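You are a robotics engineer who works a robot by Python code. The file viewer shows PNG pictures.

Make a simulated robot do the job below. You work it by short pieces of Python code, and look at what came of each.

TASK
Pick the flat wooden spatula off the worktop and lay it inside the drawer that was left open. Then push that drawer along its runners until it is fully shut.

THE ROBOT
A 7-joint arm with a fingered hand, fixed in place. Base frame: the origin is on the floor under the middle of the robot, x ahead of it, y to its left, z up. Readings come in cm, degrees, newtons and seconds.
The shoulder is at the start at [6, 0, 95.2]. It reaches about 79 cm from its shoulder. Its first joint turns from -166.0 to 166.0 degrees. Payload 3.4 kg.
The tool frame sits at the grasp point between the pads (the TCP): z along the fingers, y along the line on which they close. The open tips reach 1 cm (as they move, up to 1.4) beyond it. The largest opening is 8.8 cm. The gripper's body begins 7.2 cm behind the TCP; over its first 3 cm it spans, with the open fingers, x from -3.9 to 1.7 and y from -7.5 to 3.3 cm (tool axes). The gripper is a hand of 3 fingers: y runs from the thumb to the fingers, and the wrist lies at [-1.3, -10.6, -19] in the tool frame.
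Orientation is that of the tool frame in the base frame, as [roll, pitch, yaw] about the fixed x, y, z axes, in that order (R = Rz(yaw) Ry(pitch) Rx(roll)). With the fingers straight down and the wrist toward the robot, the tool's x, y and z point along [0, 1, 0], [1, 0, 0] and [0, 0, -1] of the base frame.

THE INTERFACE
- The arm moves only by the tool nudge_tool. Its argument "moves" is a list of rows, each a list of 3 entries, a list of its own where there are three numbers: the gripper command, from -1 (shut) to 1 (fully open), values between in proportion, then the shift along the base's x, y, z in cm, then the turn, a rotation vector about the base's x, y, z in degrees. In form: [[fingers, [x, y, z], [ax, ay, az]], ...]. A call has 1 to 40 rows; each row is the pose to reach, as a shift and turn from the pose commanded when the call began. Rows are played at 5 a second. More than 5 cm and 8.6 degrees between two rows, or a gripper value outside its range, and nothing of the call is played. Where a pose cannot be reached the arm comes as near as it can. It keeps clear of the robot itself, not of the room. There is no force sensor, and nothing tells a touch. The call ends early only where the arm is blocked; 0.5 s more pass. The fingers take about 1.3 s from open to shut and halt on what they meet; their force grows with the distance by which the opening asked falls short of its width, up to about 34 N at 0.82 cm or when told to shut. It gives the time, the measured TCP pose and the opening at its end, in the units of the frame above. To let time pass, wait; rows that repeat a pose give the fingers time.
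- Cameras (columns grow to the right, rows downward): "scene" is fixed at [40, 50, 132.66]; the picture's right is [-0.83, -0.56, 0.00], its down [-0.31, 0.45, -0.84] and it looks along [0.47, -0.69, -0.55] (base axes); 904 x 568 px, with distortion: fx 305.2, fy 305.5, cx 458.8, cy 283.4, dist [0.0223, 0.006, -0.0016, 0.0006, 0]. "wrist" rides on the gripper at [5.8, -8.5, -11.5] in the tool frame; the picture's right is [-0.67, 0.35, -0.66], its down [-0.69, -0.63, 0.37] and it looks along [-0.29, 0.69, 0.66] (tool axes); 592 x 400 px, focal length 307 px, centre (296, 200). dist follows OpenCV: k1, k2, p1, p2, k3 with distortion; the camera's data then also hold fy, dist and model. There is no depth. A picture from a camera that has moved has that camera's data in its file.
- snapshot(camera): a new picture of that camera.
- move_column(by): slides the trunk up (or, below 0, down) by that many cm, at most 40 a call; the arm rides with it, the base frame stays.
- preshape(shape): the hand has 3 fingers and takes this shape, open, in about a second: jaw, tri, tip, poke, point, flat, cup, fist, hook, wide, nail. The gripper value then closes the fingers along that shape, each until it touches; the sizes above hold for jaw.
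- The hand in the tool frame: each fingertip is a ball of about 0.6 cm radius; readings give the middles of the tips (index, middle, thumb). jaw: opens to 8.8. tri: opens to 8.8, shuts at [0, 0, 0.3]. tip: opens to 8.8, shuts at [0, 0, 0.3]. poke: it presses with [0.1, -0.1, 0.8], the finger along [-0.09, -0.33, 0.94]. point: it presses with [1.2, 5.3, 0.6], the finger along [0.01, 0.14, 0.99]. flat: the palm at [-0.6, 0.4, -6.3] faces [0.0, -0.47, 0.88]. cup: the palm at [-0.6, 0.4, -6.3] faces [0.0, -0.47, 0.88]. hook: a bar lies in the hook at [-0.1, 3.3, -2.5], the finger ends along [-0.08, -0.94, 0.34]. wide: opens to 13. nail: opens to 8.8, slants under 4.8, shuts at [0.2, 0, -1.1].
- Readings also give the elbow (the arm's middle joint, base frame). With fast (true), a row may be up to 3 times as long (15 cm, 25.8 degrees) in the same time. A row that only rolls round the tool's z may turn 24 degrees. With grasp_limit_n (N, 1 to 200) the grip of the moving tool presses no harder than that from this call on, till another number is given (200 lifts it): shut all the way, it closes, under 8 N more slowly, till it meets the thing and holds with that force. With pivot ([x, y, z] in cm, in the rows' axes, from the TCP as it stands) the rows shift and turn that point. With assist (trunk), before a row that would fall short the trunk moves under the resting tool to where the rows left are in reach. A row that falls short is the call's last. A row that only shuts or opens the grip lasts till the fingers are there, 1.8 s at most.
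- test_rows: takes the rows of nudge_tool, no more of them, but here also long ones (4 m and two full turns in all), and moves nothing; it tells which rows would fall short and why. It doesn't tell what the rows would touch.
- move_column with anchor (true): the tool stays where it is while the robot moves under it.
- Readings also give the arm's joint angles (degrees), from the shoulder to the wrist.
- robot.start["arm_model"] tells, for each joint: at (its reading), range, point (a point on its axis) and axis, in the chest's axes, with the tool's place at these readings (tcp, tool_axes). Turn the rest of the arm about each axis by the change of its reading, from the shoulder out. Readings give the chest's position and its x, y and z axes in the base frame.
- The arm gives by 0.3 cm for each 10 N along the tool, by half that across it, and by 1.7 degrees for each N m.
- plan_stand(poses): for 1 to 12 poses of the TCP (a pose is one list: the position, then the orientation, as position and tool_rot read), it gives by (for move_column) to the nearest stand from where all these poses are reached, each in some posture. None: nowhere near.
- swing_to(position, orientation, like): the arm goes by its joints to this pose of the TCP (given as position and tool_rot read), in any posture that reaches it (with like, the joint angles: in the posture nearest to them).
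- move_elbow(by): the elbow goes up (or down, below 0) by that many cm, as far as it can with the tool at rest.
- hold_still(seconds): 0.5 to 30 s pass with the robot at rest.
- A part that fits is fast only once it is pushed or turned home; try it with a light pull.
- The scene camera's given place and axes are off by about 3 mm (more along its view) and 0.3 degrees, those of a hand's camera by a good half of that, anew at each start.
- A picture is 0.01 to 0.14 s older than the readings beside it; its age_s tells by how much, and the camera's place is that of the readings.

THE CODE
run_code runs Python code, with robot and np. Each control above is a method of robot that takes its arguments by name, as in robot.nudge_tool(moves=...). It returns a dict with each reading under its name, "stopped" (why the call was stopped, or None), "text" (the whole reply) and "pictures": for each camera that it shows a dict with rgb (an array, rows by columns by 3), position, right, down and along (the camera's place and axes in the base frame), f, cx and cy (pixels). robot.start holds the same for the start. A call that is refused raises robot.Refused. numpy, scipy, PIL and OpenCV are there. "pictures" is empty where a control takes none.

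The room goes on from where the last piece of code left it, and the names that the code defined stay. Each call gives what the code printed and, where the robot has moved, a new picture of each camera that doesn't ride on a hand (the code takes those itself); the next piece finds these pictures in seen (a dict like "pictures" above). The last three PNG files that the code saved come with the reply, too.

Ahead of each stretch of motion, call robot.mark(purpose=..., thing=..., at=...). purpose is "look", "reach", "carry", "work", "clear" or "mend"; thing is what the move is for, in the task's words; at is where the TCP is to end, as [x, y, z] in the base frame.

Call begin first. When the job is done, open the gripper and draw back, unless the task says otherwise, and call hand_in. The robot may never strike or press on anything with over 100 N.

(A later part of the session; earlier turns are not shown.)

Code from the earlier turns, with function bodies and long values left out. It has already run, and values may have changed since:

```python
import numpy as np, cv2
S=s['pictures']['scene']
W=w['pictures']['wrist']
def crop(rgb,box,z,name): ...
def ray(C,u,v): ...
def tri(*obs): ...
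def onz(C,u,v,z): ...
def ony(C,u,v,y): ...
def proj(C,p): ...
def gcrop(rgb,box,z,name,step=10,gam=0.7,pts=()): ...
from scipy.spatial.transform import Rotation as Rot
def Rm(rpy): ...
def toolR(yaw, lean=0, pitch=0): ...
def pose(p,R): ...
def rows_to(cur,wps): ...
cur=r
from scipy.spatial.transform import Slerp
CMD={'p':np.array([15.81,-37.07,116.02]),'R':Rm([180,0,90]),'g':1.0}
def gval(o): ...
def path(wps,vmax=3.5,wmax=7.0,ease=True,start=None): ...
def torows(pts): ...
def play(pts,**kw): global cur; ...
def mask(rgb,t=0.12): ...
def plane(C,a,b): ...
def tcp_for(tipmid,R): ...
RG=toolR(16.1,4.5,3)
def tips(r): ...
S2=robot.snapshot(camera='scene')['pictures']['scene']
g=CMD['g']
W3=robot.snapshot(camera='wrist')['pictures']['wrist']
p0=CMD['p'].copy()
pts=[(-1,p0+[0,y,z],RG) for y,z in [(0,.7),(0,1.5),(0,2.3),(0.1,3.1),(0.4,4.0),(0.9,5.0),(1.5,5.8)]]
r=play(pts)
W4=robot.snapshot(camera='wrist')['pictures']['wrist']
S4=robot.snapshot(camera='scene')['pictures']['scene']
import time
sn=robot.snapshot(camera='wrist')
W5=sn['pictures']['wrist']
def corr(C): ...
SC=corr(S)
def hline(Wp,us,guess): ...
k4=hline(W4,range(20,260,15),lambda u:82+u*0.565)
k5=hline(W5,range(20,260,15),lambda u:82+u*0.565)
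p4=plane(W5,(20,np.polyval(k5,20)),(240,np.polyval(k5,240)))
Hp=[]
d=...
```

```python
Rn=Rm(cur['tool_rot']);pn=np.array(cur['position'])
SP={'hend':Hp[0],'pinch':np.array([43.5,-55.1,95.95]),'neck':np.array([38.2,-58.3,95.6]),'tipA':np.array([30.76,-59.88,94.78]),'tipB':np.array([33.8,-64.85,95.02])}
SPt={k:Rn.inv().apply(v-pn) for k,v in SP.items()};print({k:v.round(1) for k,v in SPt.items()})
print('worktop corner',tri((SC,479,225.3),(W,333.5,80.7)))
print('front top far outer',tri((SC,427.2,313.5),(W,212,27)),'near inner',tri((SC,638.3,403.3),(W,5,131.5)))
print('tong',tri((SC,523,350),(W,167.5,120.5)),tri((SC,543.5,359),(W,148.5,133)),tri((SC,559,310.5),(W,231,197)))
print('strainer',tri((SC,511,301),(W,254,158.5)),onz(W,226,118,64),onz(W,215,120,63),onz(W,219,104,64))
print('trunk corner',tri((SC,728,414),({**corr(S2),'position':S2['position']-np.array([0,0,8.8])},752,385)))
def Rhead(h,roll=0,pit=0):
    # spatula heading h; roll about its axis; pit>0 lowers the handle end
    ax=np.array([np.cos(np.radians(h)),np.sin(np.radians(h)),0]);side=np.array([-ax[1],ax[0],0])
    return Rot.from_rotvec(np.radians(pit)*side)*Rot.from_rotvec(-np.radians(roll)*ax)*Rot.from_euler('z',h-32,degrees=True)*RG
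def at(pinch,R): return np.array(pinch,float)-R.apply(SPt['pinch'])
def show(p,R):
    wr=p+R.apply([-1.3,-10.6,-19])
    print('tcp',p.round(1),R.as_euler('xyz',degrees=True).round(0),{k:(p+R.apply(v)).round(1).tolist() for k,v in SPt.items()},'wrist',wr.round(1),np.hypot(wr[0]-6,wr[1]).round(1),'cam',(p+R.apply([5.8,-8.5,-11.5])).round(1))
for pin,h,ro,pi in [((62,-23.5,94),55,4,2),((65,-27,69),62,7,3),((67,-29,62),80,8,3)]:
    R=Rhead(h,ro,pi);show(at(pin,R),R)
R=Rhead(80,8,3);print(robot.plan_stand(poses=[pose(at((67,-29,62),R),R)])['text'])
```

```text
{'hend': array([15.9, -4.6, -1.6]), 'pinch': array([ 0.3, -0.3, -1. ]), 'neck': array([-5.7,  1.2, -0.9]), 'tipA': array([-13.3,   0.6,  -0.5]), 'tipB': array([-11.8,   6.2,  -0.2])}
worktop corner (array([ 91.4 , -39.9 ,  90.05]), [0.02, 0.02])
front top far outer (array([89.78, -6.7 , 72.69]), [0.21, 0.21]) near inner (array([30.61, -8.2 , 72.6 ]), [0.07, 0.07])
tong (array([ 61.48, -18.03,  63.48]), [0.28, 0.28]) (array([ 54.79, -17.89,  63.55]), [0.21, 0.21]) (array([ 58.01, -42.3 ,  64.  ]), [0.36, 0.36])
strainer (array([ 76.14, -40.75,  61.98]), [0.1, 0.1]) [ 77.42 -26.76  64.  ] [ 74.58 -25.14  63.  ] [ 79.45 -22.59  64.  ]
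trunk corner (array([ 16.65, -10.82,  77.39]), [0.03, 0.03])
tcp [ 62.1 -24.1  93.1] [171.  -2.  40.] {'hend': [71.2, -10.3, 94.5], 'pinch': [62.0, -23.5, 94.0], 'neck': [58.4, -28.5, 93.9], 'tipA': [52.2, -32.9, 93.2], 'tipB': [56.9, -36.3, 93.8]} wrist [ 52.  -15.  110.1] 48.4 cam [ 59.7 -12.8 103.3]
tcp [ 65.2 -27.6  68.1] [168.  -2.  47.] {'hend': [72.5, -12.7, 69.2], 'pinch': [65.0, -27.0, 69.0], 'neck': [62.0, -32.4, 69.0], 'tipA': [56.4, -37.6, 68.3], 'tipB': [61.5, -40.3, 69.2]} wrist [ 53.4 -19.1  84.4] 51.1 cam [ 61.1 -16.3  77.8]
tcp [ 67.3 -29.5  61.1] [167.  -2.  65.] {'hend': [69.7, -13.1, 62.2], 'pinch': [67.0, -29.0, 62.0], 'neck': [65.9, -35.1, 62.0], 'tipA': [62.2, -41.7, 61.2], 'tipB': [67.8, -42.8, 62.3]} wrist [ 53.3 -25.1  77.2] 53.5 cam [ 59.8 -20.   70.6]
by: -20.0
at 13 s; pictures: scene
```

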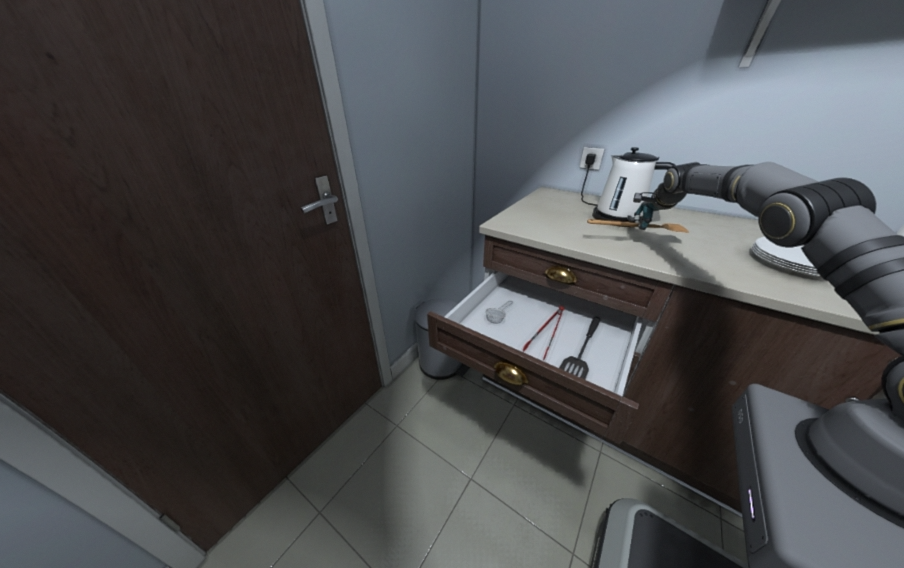

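```python
robot.mark(purpose='carry',thing='wooden spatula',at=[67.3,-29.5,61.3])
RA=Rhead(40,1.5,1);RB=Rhead(55,5,2)
pts=path([(-1,at((50,-41,96.5),RA),RA),(-1,at((63,-23.8,96),RB),RB)],vmax=2.6,wmax=4)
print(len(pts),robot.test_rows(moves=torows(pts))['text'])
r=play(pts)
W6=robot.snapshot(camera='wrist')['pictures']['wrist']
S6=corr(robot.snapshot(camera='scene')['pictures']['scene'])
def spw(r): return [np.array(r['position'])+Rm(r['tool_rot']).apply(v) for v in SPt.values()]
gcrop(W6['rgb'],(0,0,592,400),2,'a.png',step=40,gam=0.7,pts=[proj(W6,p) for p in spw(r)])
gcrop(S6['rgb'],(440,180,680,400),4,'b.png',step=20,gam=0.8,pts=[proj(S6,p) for p in spw(r)])
```

```text
17 every row is in reach
fingertips at the last pose, as now bent (base frame): [[63.8, -24.3, 96.2], [61.8, -24.2, 99.9], [62.4, -23.3, 96.1]]
t: 17.4
position: [63.16, -24.55, 95.07]
tool_rot: [170.0, -2.3, 39.9]
opening: 0.44
shape: nail
fingertips: [[0.9, 0.39, -1.06], [-0.7, -0.27, -4.89], [0.39, -1.37, -1.17]]
joint angles: [-1.0, 44.0, -29.8, 73.5, -9.2, 25.9, 44.1]
elbow: [26.33, -1.48, 120.72]
joints allow a turn about the tool's z of: [50.0, -90.0]
trunk travel left (down, up): [-51.5, 7.5]
chest position: [-0.09, 0.2, 103.97]
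chest axes: [[1.0, 0.0, -0.0001], [0.0, 1.0, -0.0002], [0.0001, 0.0002, 1.0]]
cmd [ 63.07 -24.37  95.07] [170.1  -2.4  39.7] stopped None
at 17 s; pictures: scene, a.png, b.png
```

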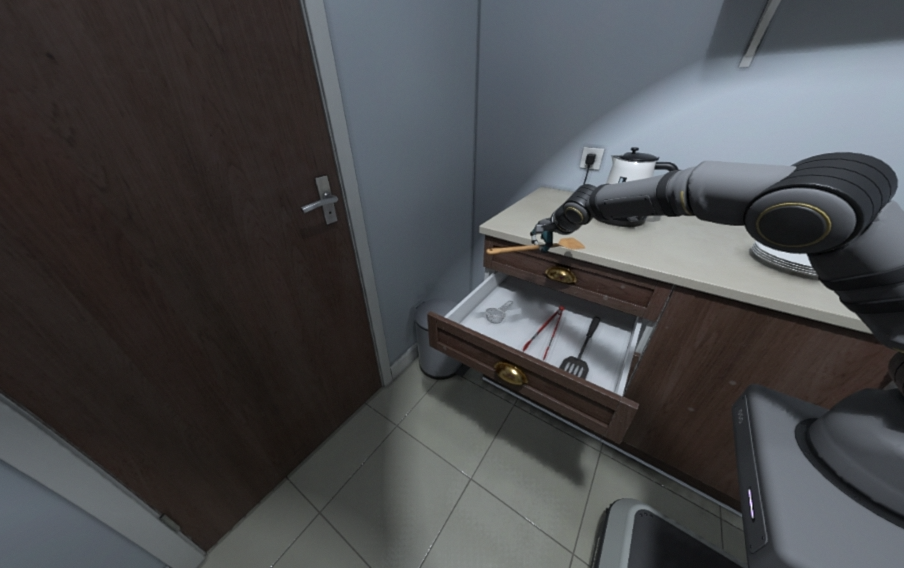

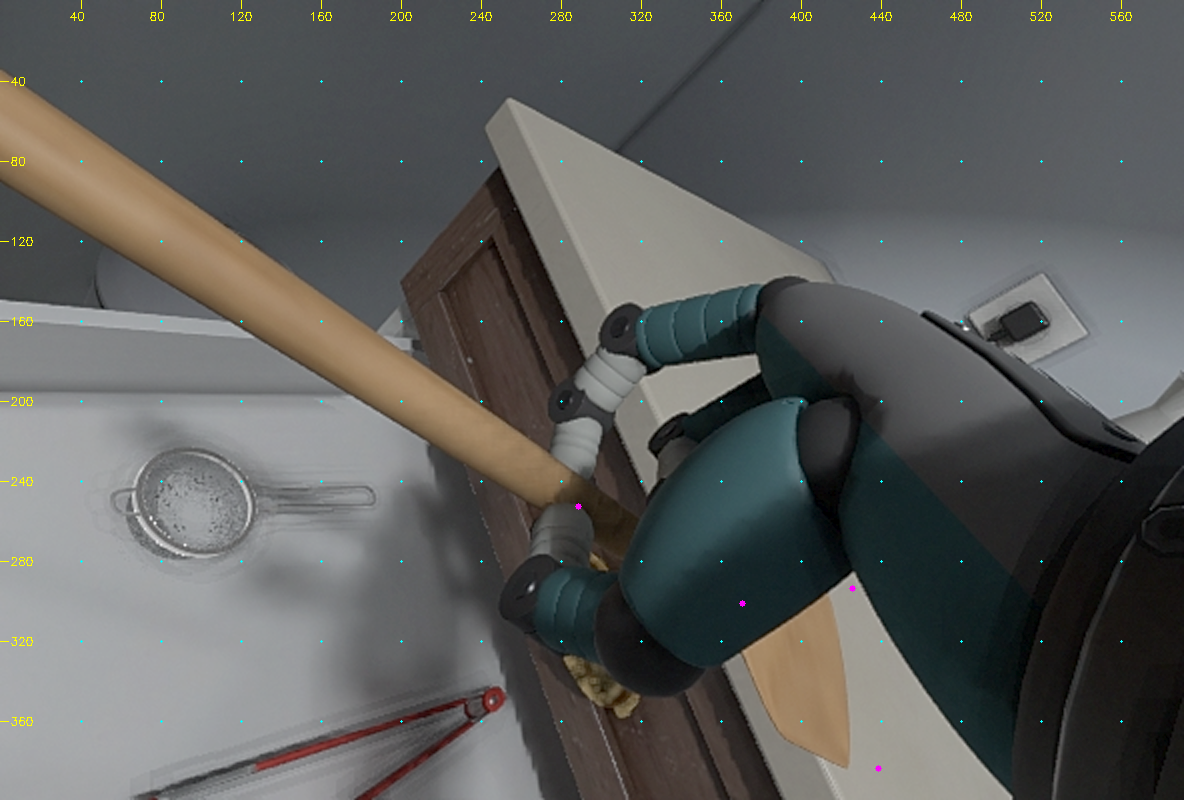

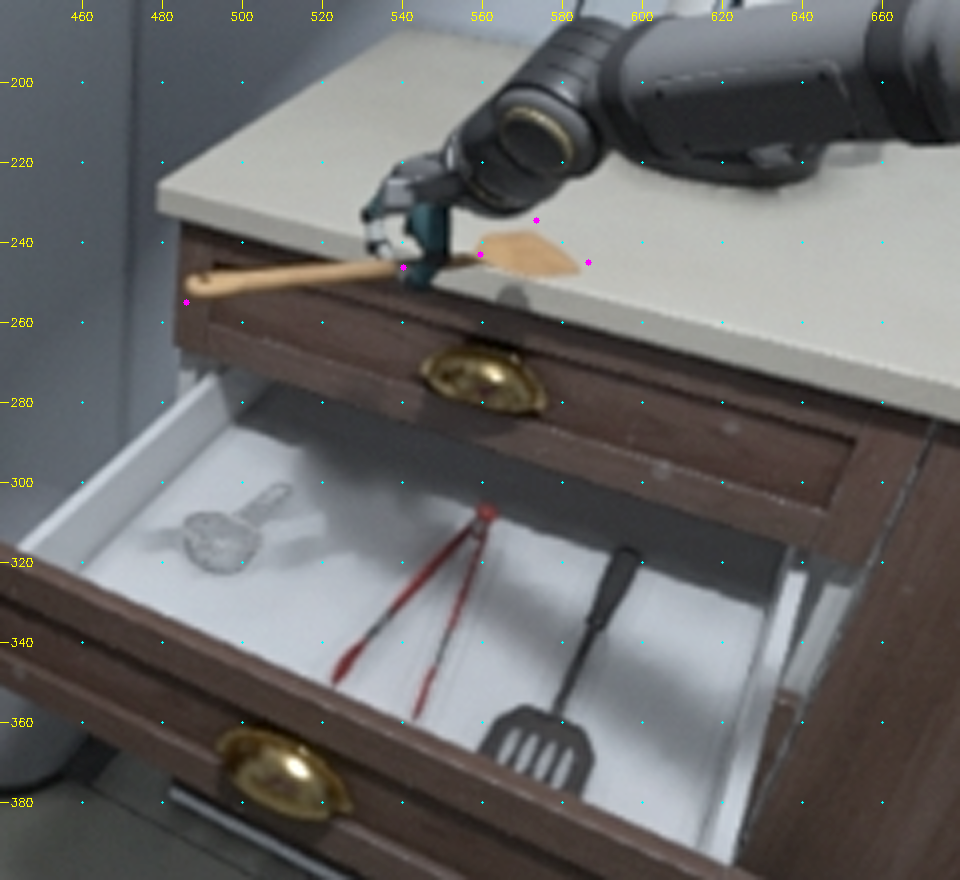

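```python
k6=hline(W6,range(20,100,10),lambda u:62+u*0.645)
p6=plane(W6,(0,62),(270,236))
Hp=[]
for u,v in [(485.8,251),(505,249.3),(530,247),(555,244.5)]:
    o,d=ray(S6,u,v);Hp.append(o+d*(p6[1]-p6[0]@o)/(p6[0]@d));print(Hp[-1].round(2))
tA=tri((S6,584.3,247),(W6,423.5,383));tB=tri((S6,571.5,236.8),(W6,411,293));print(tA,tB)
print('strainer end',tri((SC,511,301),(W,254,158.5),(W6,186,247)),tri((W,254,158.5),(W6,186,247)))
print('strainer hook',tri((W,218.7,103.5),(W6,55,250)))
print('ring',tri((SC,561,307.5),(W6,246.5,349)))
print('worktop corner',tri((SC,479,225.3),(W,333.5,80.7),(W6,254,48)))
print('upper front low corner',tri((SC,483,266),(W6,200,141)))
def planes_line(pl):
    A=np.array([p[0] for p in pl]);b=np.array([p[1] for p in pl]);out=[]
    for y in (-22,-36):
        out.append(np.linalg.lstsq(A[:,[0,2]],b-A[:,1]*y,rcond=None)[0].round(2))
    return out
print('floor/far wall line (x,z)',planes_line([plane(W6,(0,195.5),(165,197)),plane(W,(197,66),(273,149)),plane(SC,(460,322),(498,286))]),planes_line([plane(W6,(0,195.5),(165,197)),plane(W,(197,66),(273,149))]))
print('tongs far arm',onz(W6,127,383,63.5),onz(W6,232,351,63.5),'strainer near side',onz(W6,95,279,63.5))
```

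```text
[ 72.09 -10.05  97.95]
[ 69.15 -14.85  97.24]
[ 65.03 -21.49  96.3 ]
[ 60.53 -28.51  95.41]
(array([ 53.7 , -32.91,  94.62]), [0.09, 0.09]) (array([ 58.43, -36.67,  95.04]), [0.1, 0.1])
strainer end (array([ 76.31, -40.87,  61.94]), [0.06, 0.23, 0.24]) (array([ 76.4 , -40.9 ,  61.84]), [0.23, 0.23])
strainer hook (array([ 76.39, -22.8 ,  66.74]), [0.01, 0.01])
ring (array([ 58.35, -44.4 ,  64.24]), [0.14, 0.14])
worktop corner (array([ 91.36, -39.93,  90.06]), [0.06, 0.04, 0.08])
upper front low corner (array([ 89.92, -41.79,  72.83]), [0.04, 0.04])
floor/far wall line (x,z) [array([85.51, 62.5 ]), array([85.71, 62.03])] [array([85.72, 62.36]), array([86.04, 61.79])]
tongs far arm [ 60.89 -28.17  63.5 ] [ 59.08 -42.34  63.5 ] strainer near side [ 73.4  -27.04  63.5 ]
at 17 s; pictures: none, as the robot has not moved
```

```python
Rn=Rm(cur['tool_rot']);pn=np.array(cur['position'])
pin=Hp[2]+(Hp[3]-Hp[2])*0.36
SP={'hend':Hp[0],'pinch':pin,'neck':Hp[3],'tipA':tA[0],'tipB':tB[0]}
SPt={k:Rn.inv().apply(v-pn) for k,v in SP.items()};print({k:v.round(1) for k,v in SPt.items()})
robot.mark(purpose='carry',thing='wooden spatula',at=[67.3,-29.5,61.5])
r=robot.move_column(by=-20);print(r['text']);cur=r
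CMD['p']=CMD['p']+[0,0,-20]
W7=robot.snapshot(camera='wrist')['pictures']['wrist']
S7=corr(robot.snapshot(camera='scene')['pictures']['scene'])
gcrop(W7['rgb'],(0,0,592,400),2,'a.png',step=40,gam=0.7,pts=[proj(W7,p) for p in spw(r)])
gcrop(S7['rgb'],(440,220,680,420),4,'b.png',step=20,gam=0.8,pts=[proj(S7,p) for p in spw(r)])
```

```text
{'hend': array([16.3, -4.9, -3.1]), 'pinch': array([ 0.6, -0.1, -0.9]), 'neck': array([-4.5,  1.4, -0.3]), 'tipA': array([-12.6,   0.4,   0. ]), 'tipB': array([-11.4,   6.2,   0.7])}
t: 20.4
position: [63.24, -24.54, 74.98]
tool_rot: [170.0, -2.3, 39.9]
opening: 0.44
shape: nail
fingertips: [[0.9, 0.39, -1.06], [-0.7, -0.27, -4.89], [0.39, -1.37, -1.17]]
joint angles: [-0.4, 44.3, -28.9, 73.6, -10.7, 25.5, 45.4]
elbow: [26.45, -1.53, 101.0]
trunk travel left (down, up): [-31.5, 27.5]
chest position: [0.04, 0.01, 84.41]
chest axes: [[1.0, 0.0, -0.0001], [0.0, 1.0, -0.0003], [0.0001, 0.0003, 1.0]]
at 20 s; pictures: scene, a.png, b.png
```

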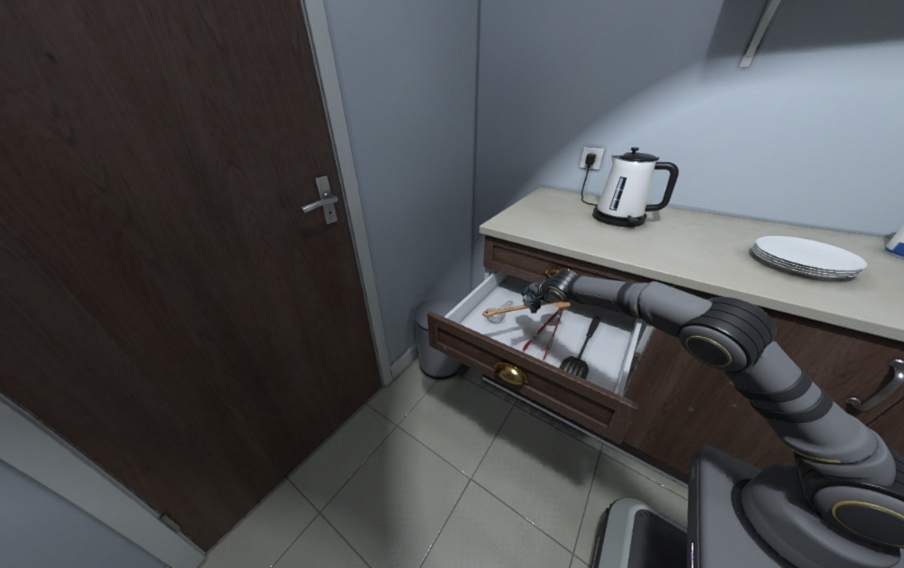

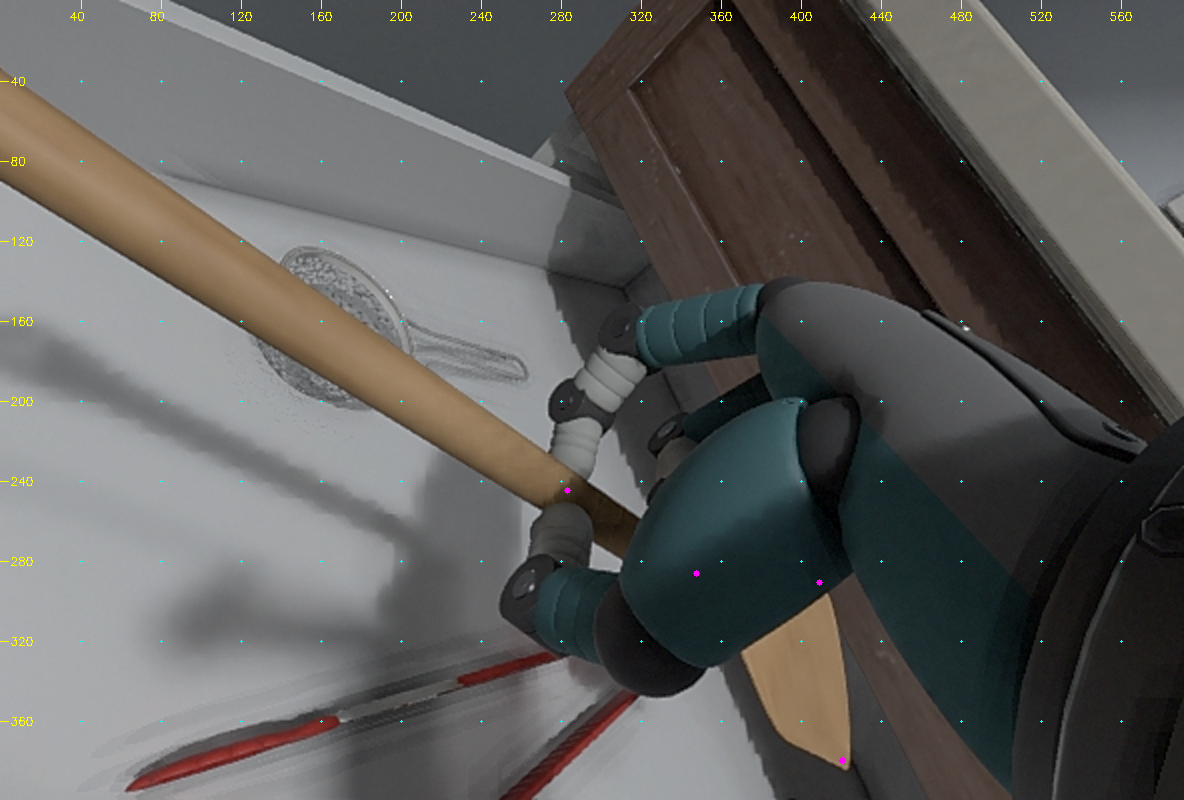

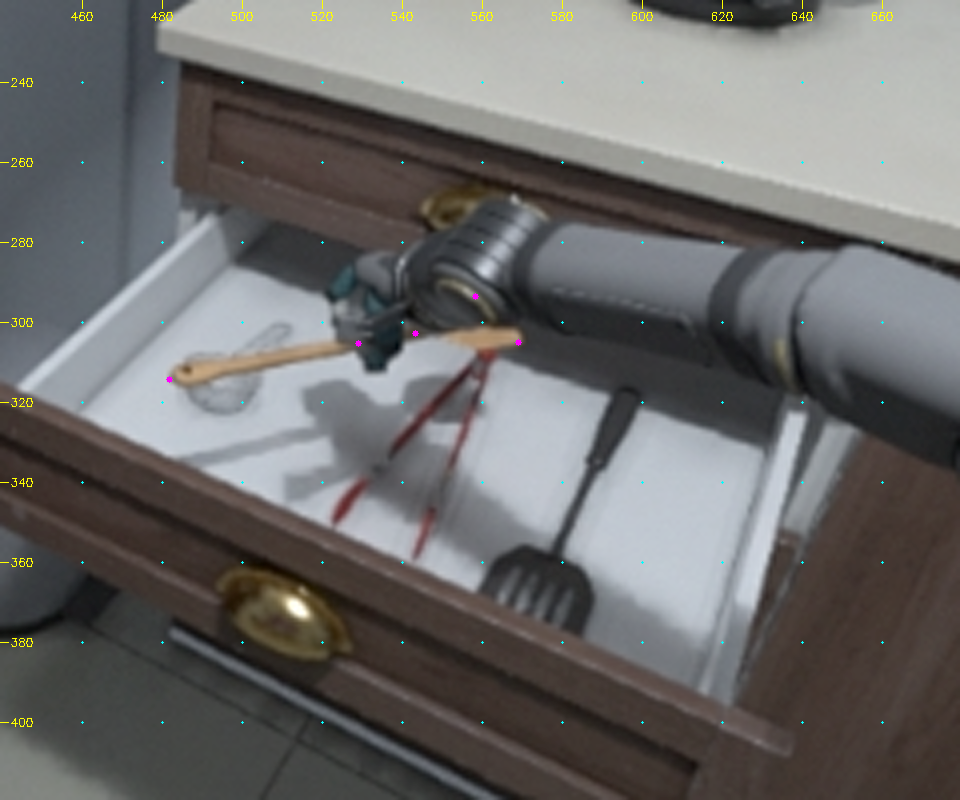

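```python
print('strainer end',tri((W6,186,247),(W7,262,186)),tri((SC,511,301),(W,254,158.5),(W6,186,247),(W7,262,186)))
print('floor line',planes_line([plane(W6,(0,195.5),(165,197)),plane(W7,(85,87),(311,143)),plane(W,(197,66),(273,149))]),planes_line([plane(W7,(85,87),(311,143)),plane(W,(197,66),(273,149))]))
print('back corner',onz(W7,311,143,61.8),'front corner',onz(W,197,66,61.8),onz(W,53,146,61.8))
print('tong tip',tri((SC,523,350),(W,167.5,120.5),(W7,63,393)))
print('upper front corner',tri((SC,483,266),(W6,200,141),(W7,281,45)))
wp=[((64.5,-26.3,73.0),61,6,5),((66.3,-28.6,68.5),72,7,7),((67.2,-29.3,65.5),80,7,7.5),((67.3,-29.4,63.6),81,7,7.5)]
wps=[]
for pin,h,ro,pi in wp:
    R=Rhead(h,ro,pi);wps.append((-1,at(pin,R),R));show(at(pin,R),R)
pts=path(wps,vmax=1.6,wmax=3.5)
print(len(pts),robot.test_rows(moves=torows(pts+[(-1,wps[-1][1]-[0,0,1.5],wps[-1][2])]))['text'])
```

```text
strainer end (array([ 76.55, -41.59,  61.31]), [0.24, 0.24]) (array([ 76.19, -40.87,  61.97]), [0.05, 0.2, 0.32, 0.27])
floor line [array([85.85, 62.08]), array([86.07, 61.73])] [array([81.84, 65.59]), array([85.08, 62.59])]
back corner [ 85.92 -58.62  61.8 ] front corner [ 86.69 -10.06  61.8 ] [38.79 -9.67 61.8 ]
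tong tip (array([ 61.5 , -18.01,  63.46]), [0.29, 0.28, 0.05])
upper front corner (array([ 89.99, -41.88,  72.74]), [0.04, 0.05, 0.02])
tcp [ 64.3 -26.9  72.1] [168.   0.  46.] {'hend': [71.7, -11.4, 74.1], 'pinch': [64.5, -26.3, 73.0], 'neck': [62.1, -31.1, 72.7], 'tipA': [55.7, -36.2, 72.2], 'tipB': [60.8, -39.4, 72.8]} wrist [ 53.3 -17.9  88.6] 50.5 cam [ 60.7 -15.3  81.7]
tcp [ 66.2 -29.3  67.6] [167.   2.  57.] {'hend': [70.5, -12.6, 69.0], 'pinch': [66.3, -28.6, 68.5], 'neck': [64.9, -33.8, 68.4], 'tipA': [59.6, -40.0, 68.1], 'tipB': [65.2, -42.2, 68.8]} wrist [ 53.6 -21.9  83.8] 52.4 cam [ 60.4 -18.2  76.7]
tcp [ 67.2 -30.   64.7] [167.   2.  65.] {'hend': [69.2, -12.9, 65.9], 'pinch': [67.2, -29.3, 65.5], 'neck': [66.5, -34.6, 65.4], 'tipA': [62.2, -41.5, 65.3], 'tipB': [68.0, -42.9, 65.9]} wrist [ 53.7 -24.3  80.8] 53.5 cam [ 60.  -19.7  73.7]
tcp [ 67.3 -30.1  62.8] [167.   2.  66.] {'hend': [69.0, -12.9, 64.0], 'pinch': [67.3, -29.4, 63.6], 'neck': [66.7, -34.7, 63.5], 'tipA': [62.5, -41.7, 63.4], 'tipB': [68.4, -43.0, 64.0]} wrist [ 53.7 -24.6  78.9] 53.7 cam [ 59.9 -20.   71.8]
12 every row is in reach
fingertips at the last pose, as now bent (base frame): [[68.0, -29.4, 62.3], [66.0, -30.1, 66.0], [66.2, -29.1, 62.1]]
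at 20 s; pictures: scene
```

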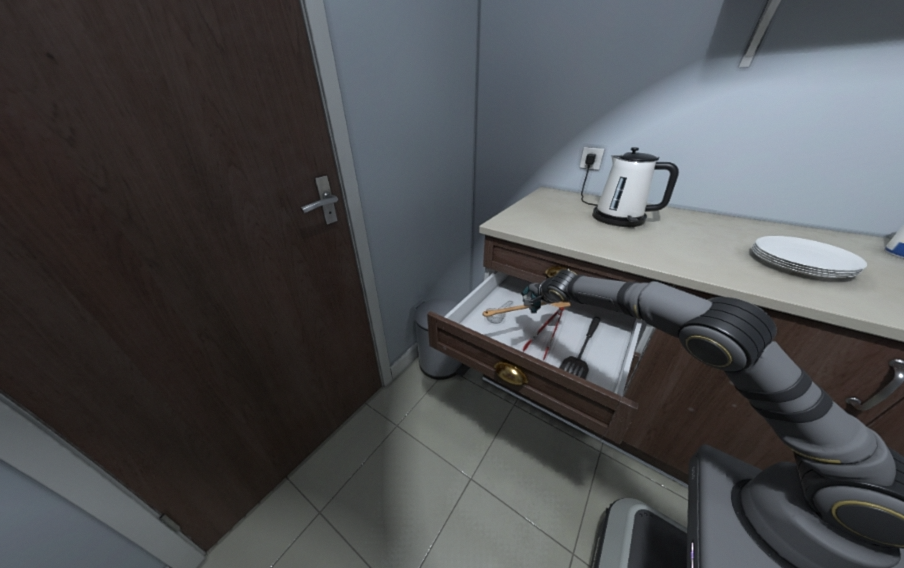

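```python
wp=[((64.7,-26.4,73.0),61,6,5),((66.6,-28.7,68.5),72,7,7),((67.6,-29.3,65.5),80,7,7.5),((67.7,-29.4,63.6),81,7,7.5)]
wps=[(-1,at(pin,Rhead(h,ro,pi)),Rhead(h,ro,pi)) for pin,h,ro,pi in wp]
r=play(path(wps,vmax=1.6,wmax=3.5))
print(tips(r).round(2))
W8=robot.snapshot(camera='wrist')['pictures']['wrist']
S8=corr(robot.snapshot(camera='scene')['pictures']['scene'])
gcrop(W8['rgb'],(0,0,592,400),2,'a.png',step=40,gam=0.7,pts=[proj(W8,p) for p in spw(r)])
gcrop(S8['rgb'],(460,270,620,390),7,'b.png',step=20,gam=0.8,pts=[proj(S8,p) for p in spw(r)])
```

```text
t: 23.3
position: [67.86, -30.04, 62.88]
tool_rot: [167.1, 2.4, 65.7]
opening: 0.44
shape: nail
fingertips: [[0.9, 0.39, -1.06], [-0.7, -0.27, -4.89], [0.39, -1.37, -1.17]]
joint angles: [29.9, 67.8, 6.2, 51.4, -14.4, 11.1, 5.8]
elbow: [28.05, -12.4, 91.14]
joints allow a turn about the tool's z of: [50.0, -30.0]
trunk travel left (down, up): [-31.5, 27.5]
chest position: [0.04, -0.01, 84.4]
chest axes: [[1.0, 0.0, -0.0001], [0.0, 1.0, 0.0], [0.0001, 0.0, 1.0]]
cmd [ 67.73 -30.08  62.75] [166.8   2.4  65.8] stopped None
[[ 68.38 -29.24  63.96]
 [ 66.42 -29.94  67.61]
 [ 66.58 -29.    63.7 ]]
at 23 s; pictures: scene, a.png, b.png
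```

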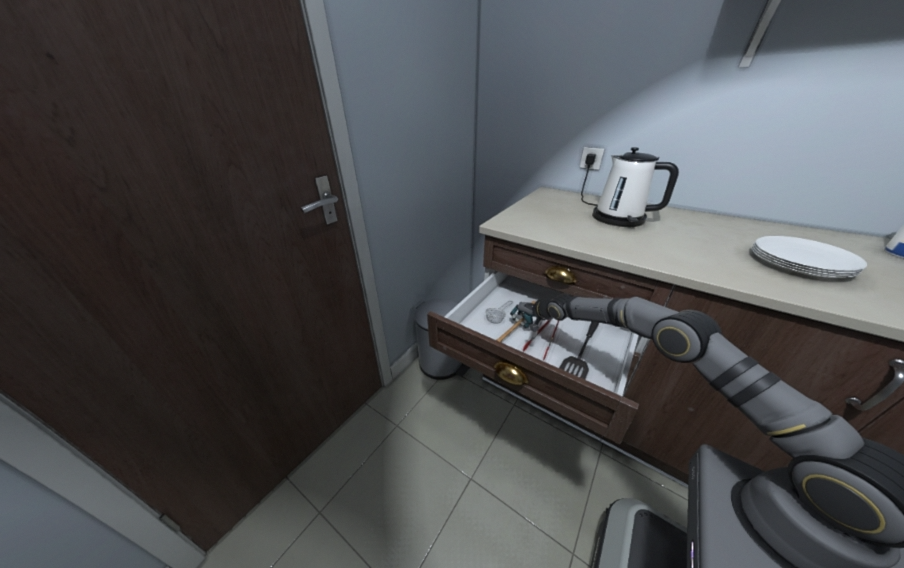

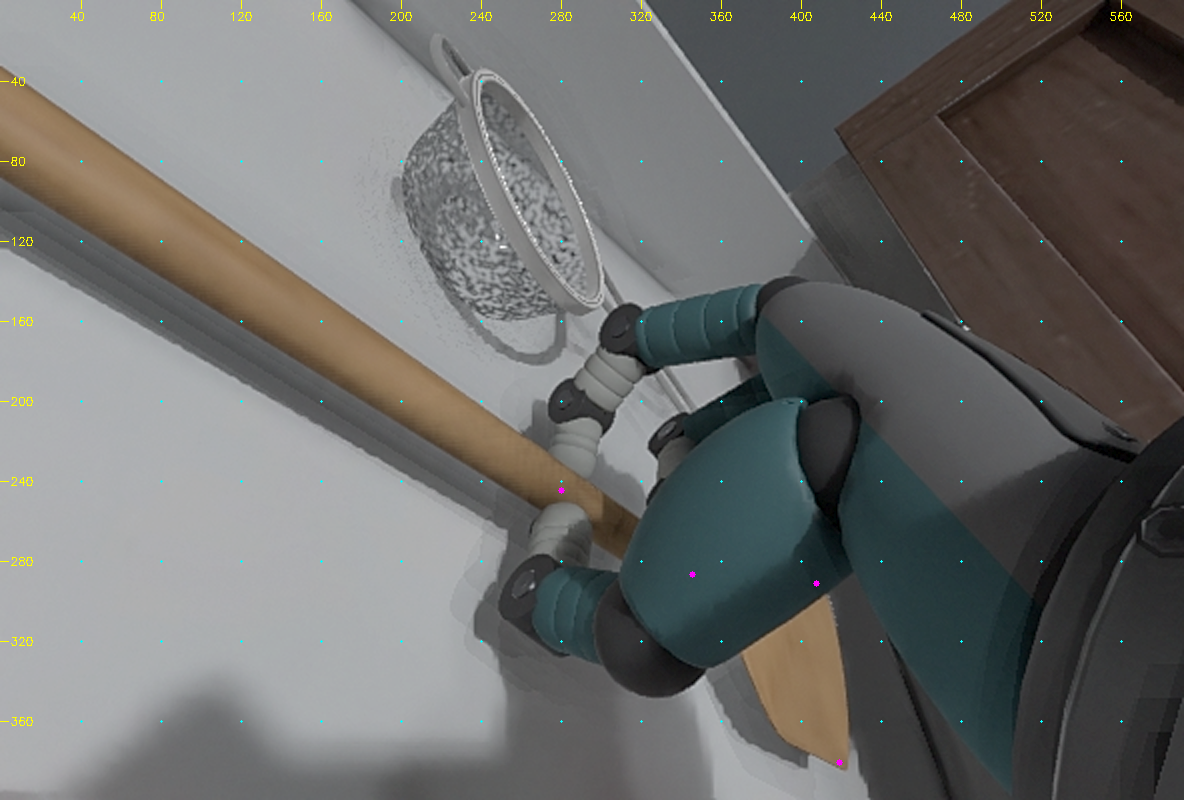

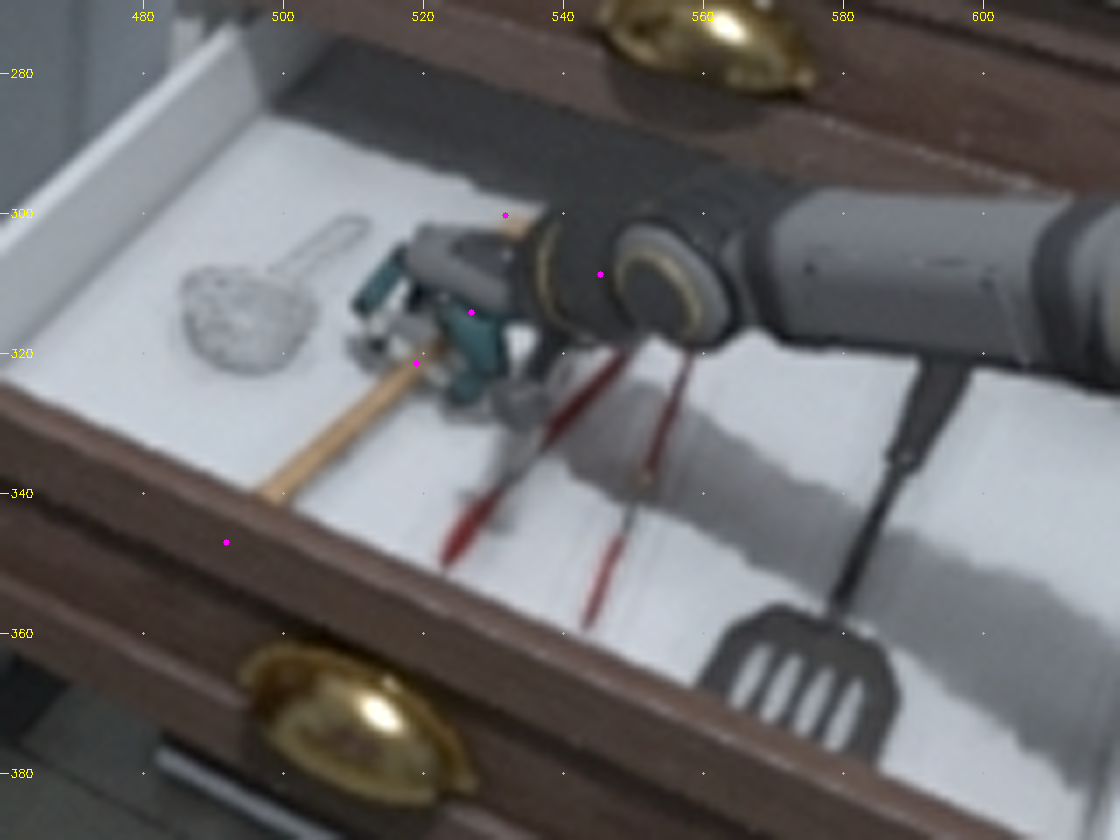

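```python
p0=CMD['p'].copy();R0=CMD['R']
robot.mark(purpose='carry',thing='wooden spatula',at=[67.8,-30.1,61.8])
pts=[(-1,p0+[0,0,-.45],R0),(-1,p0+[0,0,-.85],R0),(-1,p0+[0,0,-1.05],R0),(-1,p0+[0,0,-1.05],R0),(gval(2.9),p0+[0,0,-1.05],R0)]
r=play(pts)
print(tips(r).round(2))
W9=robot.snapshot(camera='wrist')['pictures']['wrist']
gcrop(W9['rgb'],(0,0,592,400),2,'a.png',step=40,gam=0.7)
```

```text
t: 25.6
position: [67.95, -30.07, 61.93]
tool_rot: [167.1, 2.4, 65.7]
opening: 2.84
shape: nail
fingertips: [[0.2, 2.02, -1.06], [-0.7, -0.37, -4.0], [0.09, -2.09, -1.24]]
joint angles: [29.8, 69.4, 6.0, 50.4, -14.3, 10.4, 5.8]
elbow: [28.48, -12.47, 90.41]
joints allow a turn about the tool's z of: [50.0, -30.0]
trunk travel left (down, up): [-31.5, 27.5]
chest position: [0.04, -0.01, 84.4]
chest axes: [[1.0, 0.0, -0.0001], [0.0, 1.0, 0.0], [0.0001, 0.0, 1.0]]
cmd [ 67.73 -30.08  61.7 ] [166.8   2.4  65.8] stopped None
[[ 69.64 -30.54  63.4 ]
 [ 66.59 -30.05  65.77]
 [ 65.89 -29.01  62.67]]
at 26 s; pictures: scene, a.png
```

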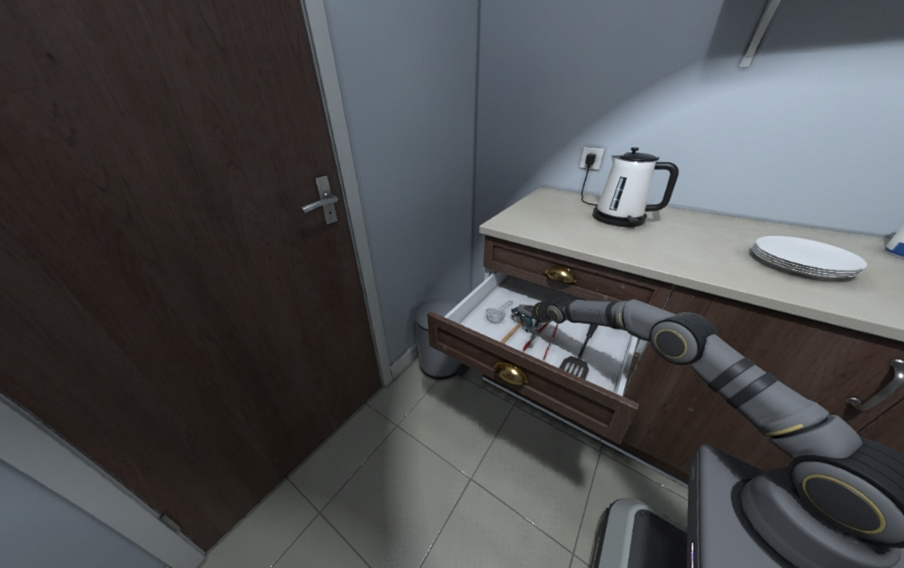

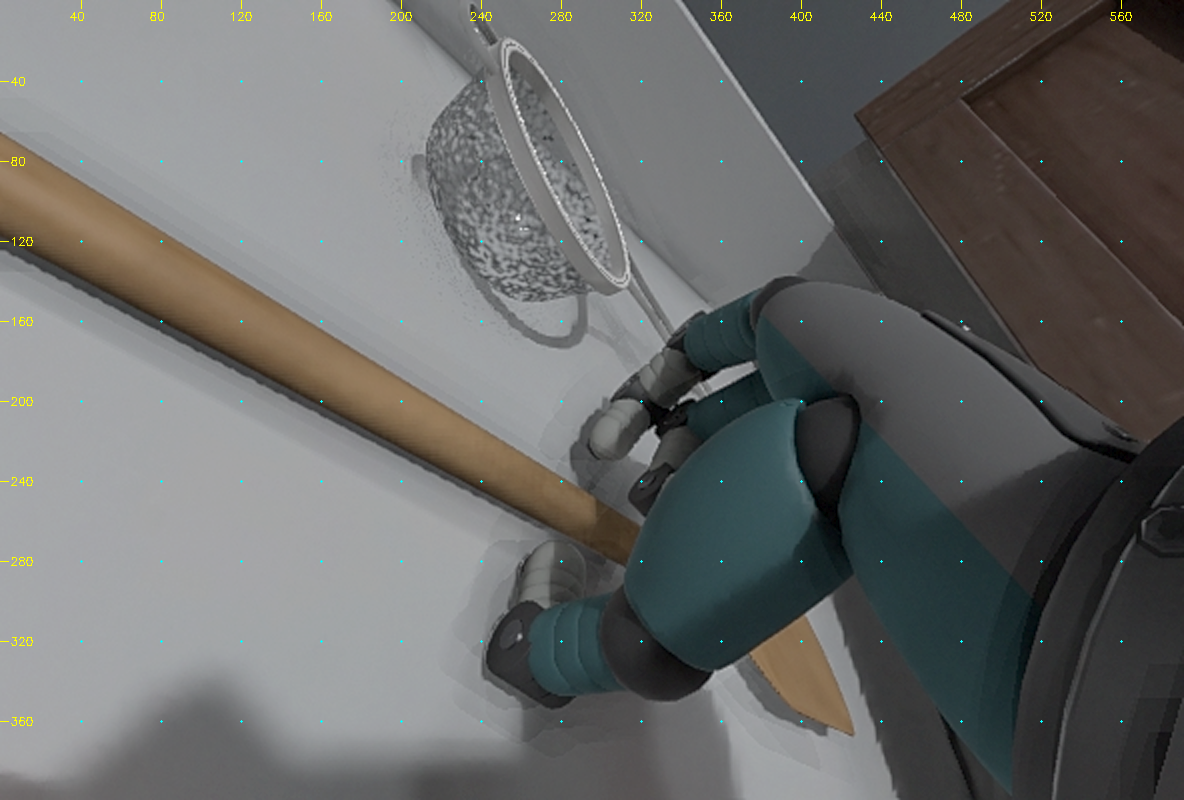

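```python
def pushR(psi,th,roll=0):
    ps,t=np.radians([psi,th]);z=np.array([np.sin(ps)*np.cos(t),-np.cos(ps)*np.cos(t),-np.sin(t)]);y=np.array([np.cos(ps),np.sin(ps),0])
    return Rot.from_matrix(np.c_[np.cross(y,z),y,z])*Rot.from_euler('z',roll,degrees=True)
p0=CMD['p'].copy();R0=CMD['R'];g=CMD['g']
for RP,name in ((pushR(5,18),'a'),(pushR(5,18,-25),'b'),(pushR(5,25,-45),'c')):
    sl=Slerp([0,1],Rot.concatenate([R0,RP]))
    wps=[(g,p0+[0,0,4],R0),(g,[64,-24,75],sl(.08)),(g,[57,-11,80],sl(.4)),(g,[51,0,76],sl(.78)),(g,[49,0,66.5],RP)]
    t=robot.test_rows(moves=torows(wps+[(g,[49,-20,66.5],RP),(g,[49,-44,66.5],RP)]))
    print(name,np.degrees((RP*R0.inv()).magnitude()).round(0),RP.as_matrix().T.round(2).tolist(),'wrist',RP.apply([-1.3,-10.6,-19]).round(1),'cam',RP.apply([5.8,-8.5,-11.5]).round(1),t['text'],'\n')
```

```text
a 72.0 [[-0.03, 0.31, -0.95], [1.0, 0.09, 0.0], [0.08, -0.95, -0.31]] wrist [-12.1  16.7   7.1] cam [-9.6 11.9 -2. ] every row is in reach
fingertips at the last pose, as now bent (base frame): [[51.0, -42.9, 66.7], [48.5, -40.5, 68.4], [46.9, -43.1, 66.8]] 

b 86.0 [[-0.45, 0.24, -0.86], [0.89, 0.21, -0.4], [0.08, -0.95, -0.31]] wrist [-10.4  15.5  11.3] cam [-11.1  10.5   2. ] every row is in reach
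fingertips at the last pose, as now bent (base frame): [[50.7, -42.7, 65.9], [48.8, -40.5, 68.5], [47.1, -43.4, 67.7]] 

c 96.0 [[-0.73, 0.24, -0.64], [0.68, 0.36, -0.64], [0.08, -0.9, -0.42]] wrist [-7.7 13.  15.7] cam [-10.9   8.7   6.6] every row is in reach
fingertips at the last pose, as now bent (base frame): [[50.2, -42.4, 65.5], [49.1, -40.7, 68.9], [47.5, -43.7, 68.3]]
at 26 s; pictures: scene
```

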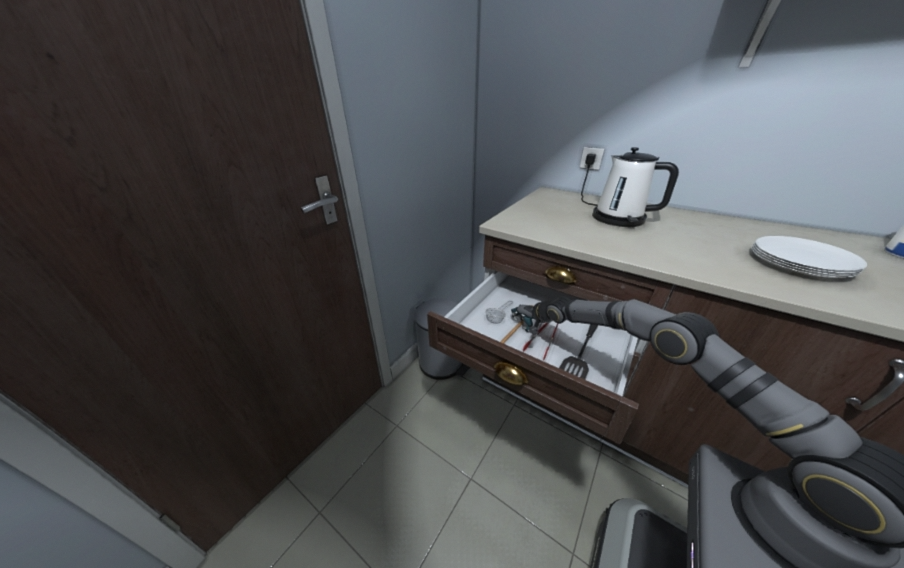

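```python
RP=pushR(5,18);sl=Slerp([0,1],Rot.concatenate([R0,RP]))
robot.mark(purpose='clear',thing='wooden spatula',at=[63,-22,76.5])
pts=[(g,p0+[0,0,.8],R0),(g,p0+[0,0,2.2],R0),(g,p0+[-.1,.1,4.2],R0),(g,p0+[-.6,.9,7],R0),(g,p0+[-1.7,2.8,10.2],sl(.02)),(g,p0+[-3.2,5.4,13],sl(.06)),(g,np.array([63,-22,76.5]),sl(.12))]
r=play(pts)
W10=robot.snapshot(camera='wrist')['pictures']['wrist']
gcrop(W10['rgb'],(0,0,592,400),2,'a.png',step=40,gam=0.7)
if r['stopped'] is None and np.linalg.norm(np.array(r['position'])-CMD['p'])<1:
    robot.mark(purpose='reach',thing='open drawer',at=[49,-2,66])
    pts=path([(g,[57,-11,79.5],sl(.42)),(g,[51.5,-1,76],sl(.78)),(g,[49,-1.5,66.3],RP)],vmax=3.2,wmax=7)
    r=play(pts)
    r=robot.preshape(shape='fist');cur=r;print(r['text'])
    W11=robot.snapshot(camera='wrist')['pictures']['wrist']
    S11=corr(robot.snapshot(camera='scene')['pictures']['scene'])
    gcrop(W11['rgb'],(0,0,592,400),2,'b.png',step=40,gam=0.6)
    gcrop(S11['rgb'],(420,260,680,470),5,'c.png',step=20,gam=0.8)
```

```text
t: 27.7
position: [63.04, -22.16, 76.61]
tool_rot: [166.0, 10.8, 67.8]
opening: 2.84
shape: nail
fingertips: [[0.2, 2.02, -1.06], [-0.7, -0.37, -4.0], [0.09, -2.09, -1.24]]
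joint angles: [9.4, 34.4, -12.9, 84.3, -19.3, 11.9, 17.6]
elbow: [23.17, -3.53, 103.78]
joints allow a turn about the tool's z of: [80.0, -70.0]
trunk travel left (down, up): [-31.5, 27.5]
chest position: [0.03, 0.01, 84.4]
chest axes: [[1.0, -0.0001, 0.0], [0.0001, 1.0, -0.0003], [0.0, 0.0003, 1.0]]
cmd [ 63.  -22.   76.5] [166.1  10.8  67.8] stopped None
t: 30.8
position: [49.28, -1.6, 66.29]
tool_rot: [179.8, 72.2, 94.9]
opening: 2.84
shape: nail
fingertips: [[0.2, 2.02, -1.06], [-0.7, -0.37, -4.0], [0.09, -2.09, -1.24]]
joint angles: [-78.3, 67.6, -56.4, 116.5, -60.4, 29.5, 71.5]
elbow: [13.79, 23.79, 92.25]
joints allow a turn about the tool's z of: [140.0, -170.0]
trunk travel left (down, up): [-31.5, 27.5]
chest position: [-0.05, 0.08, 84.2]
chest axes: [[1.0, 0.0, 0.0003], [0.0, 1.0, -0.0011], [-0.0003, 0.0011, 1.0]]
cmd [49.  -1.5 66.3] [180.  72.  95.] stopped None
t: 32.4
position: [49.29, -1.6, 66.32]
tool_rot: [179.7, 72.0, 94.8]
opening: 0.0
shape: fist
fingertips: [[0.52, -0.5, -4.35], [-0.72, -0.63, -4.62], [1.89, 1.83, -1.75]]
joint angles: [-78.3, 67.5, -56.5, 116.5, -60.5, 29.4, 71.4]
elbow: [13.79, 23.79, 92.25]
trunk travel left (down, up): [-31.5, 27.5]
chest position: [-0.05, 0.08, 84.2]
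chest axes: [[1.0, 0.0, 0.0004], [0.0, 1.0, -0.0011], [-0.0004, 0.0011, 1.0]]
at 32 s; pictures: scene, a.png, b.png, c.png
```

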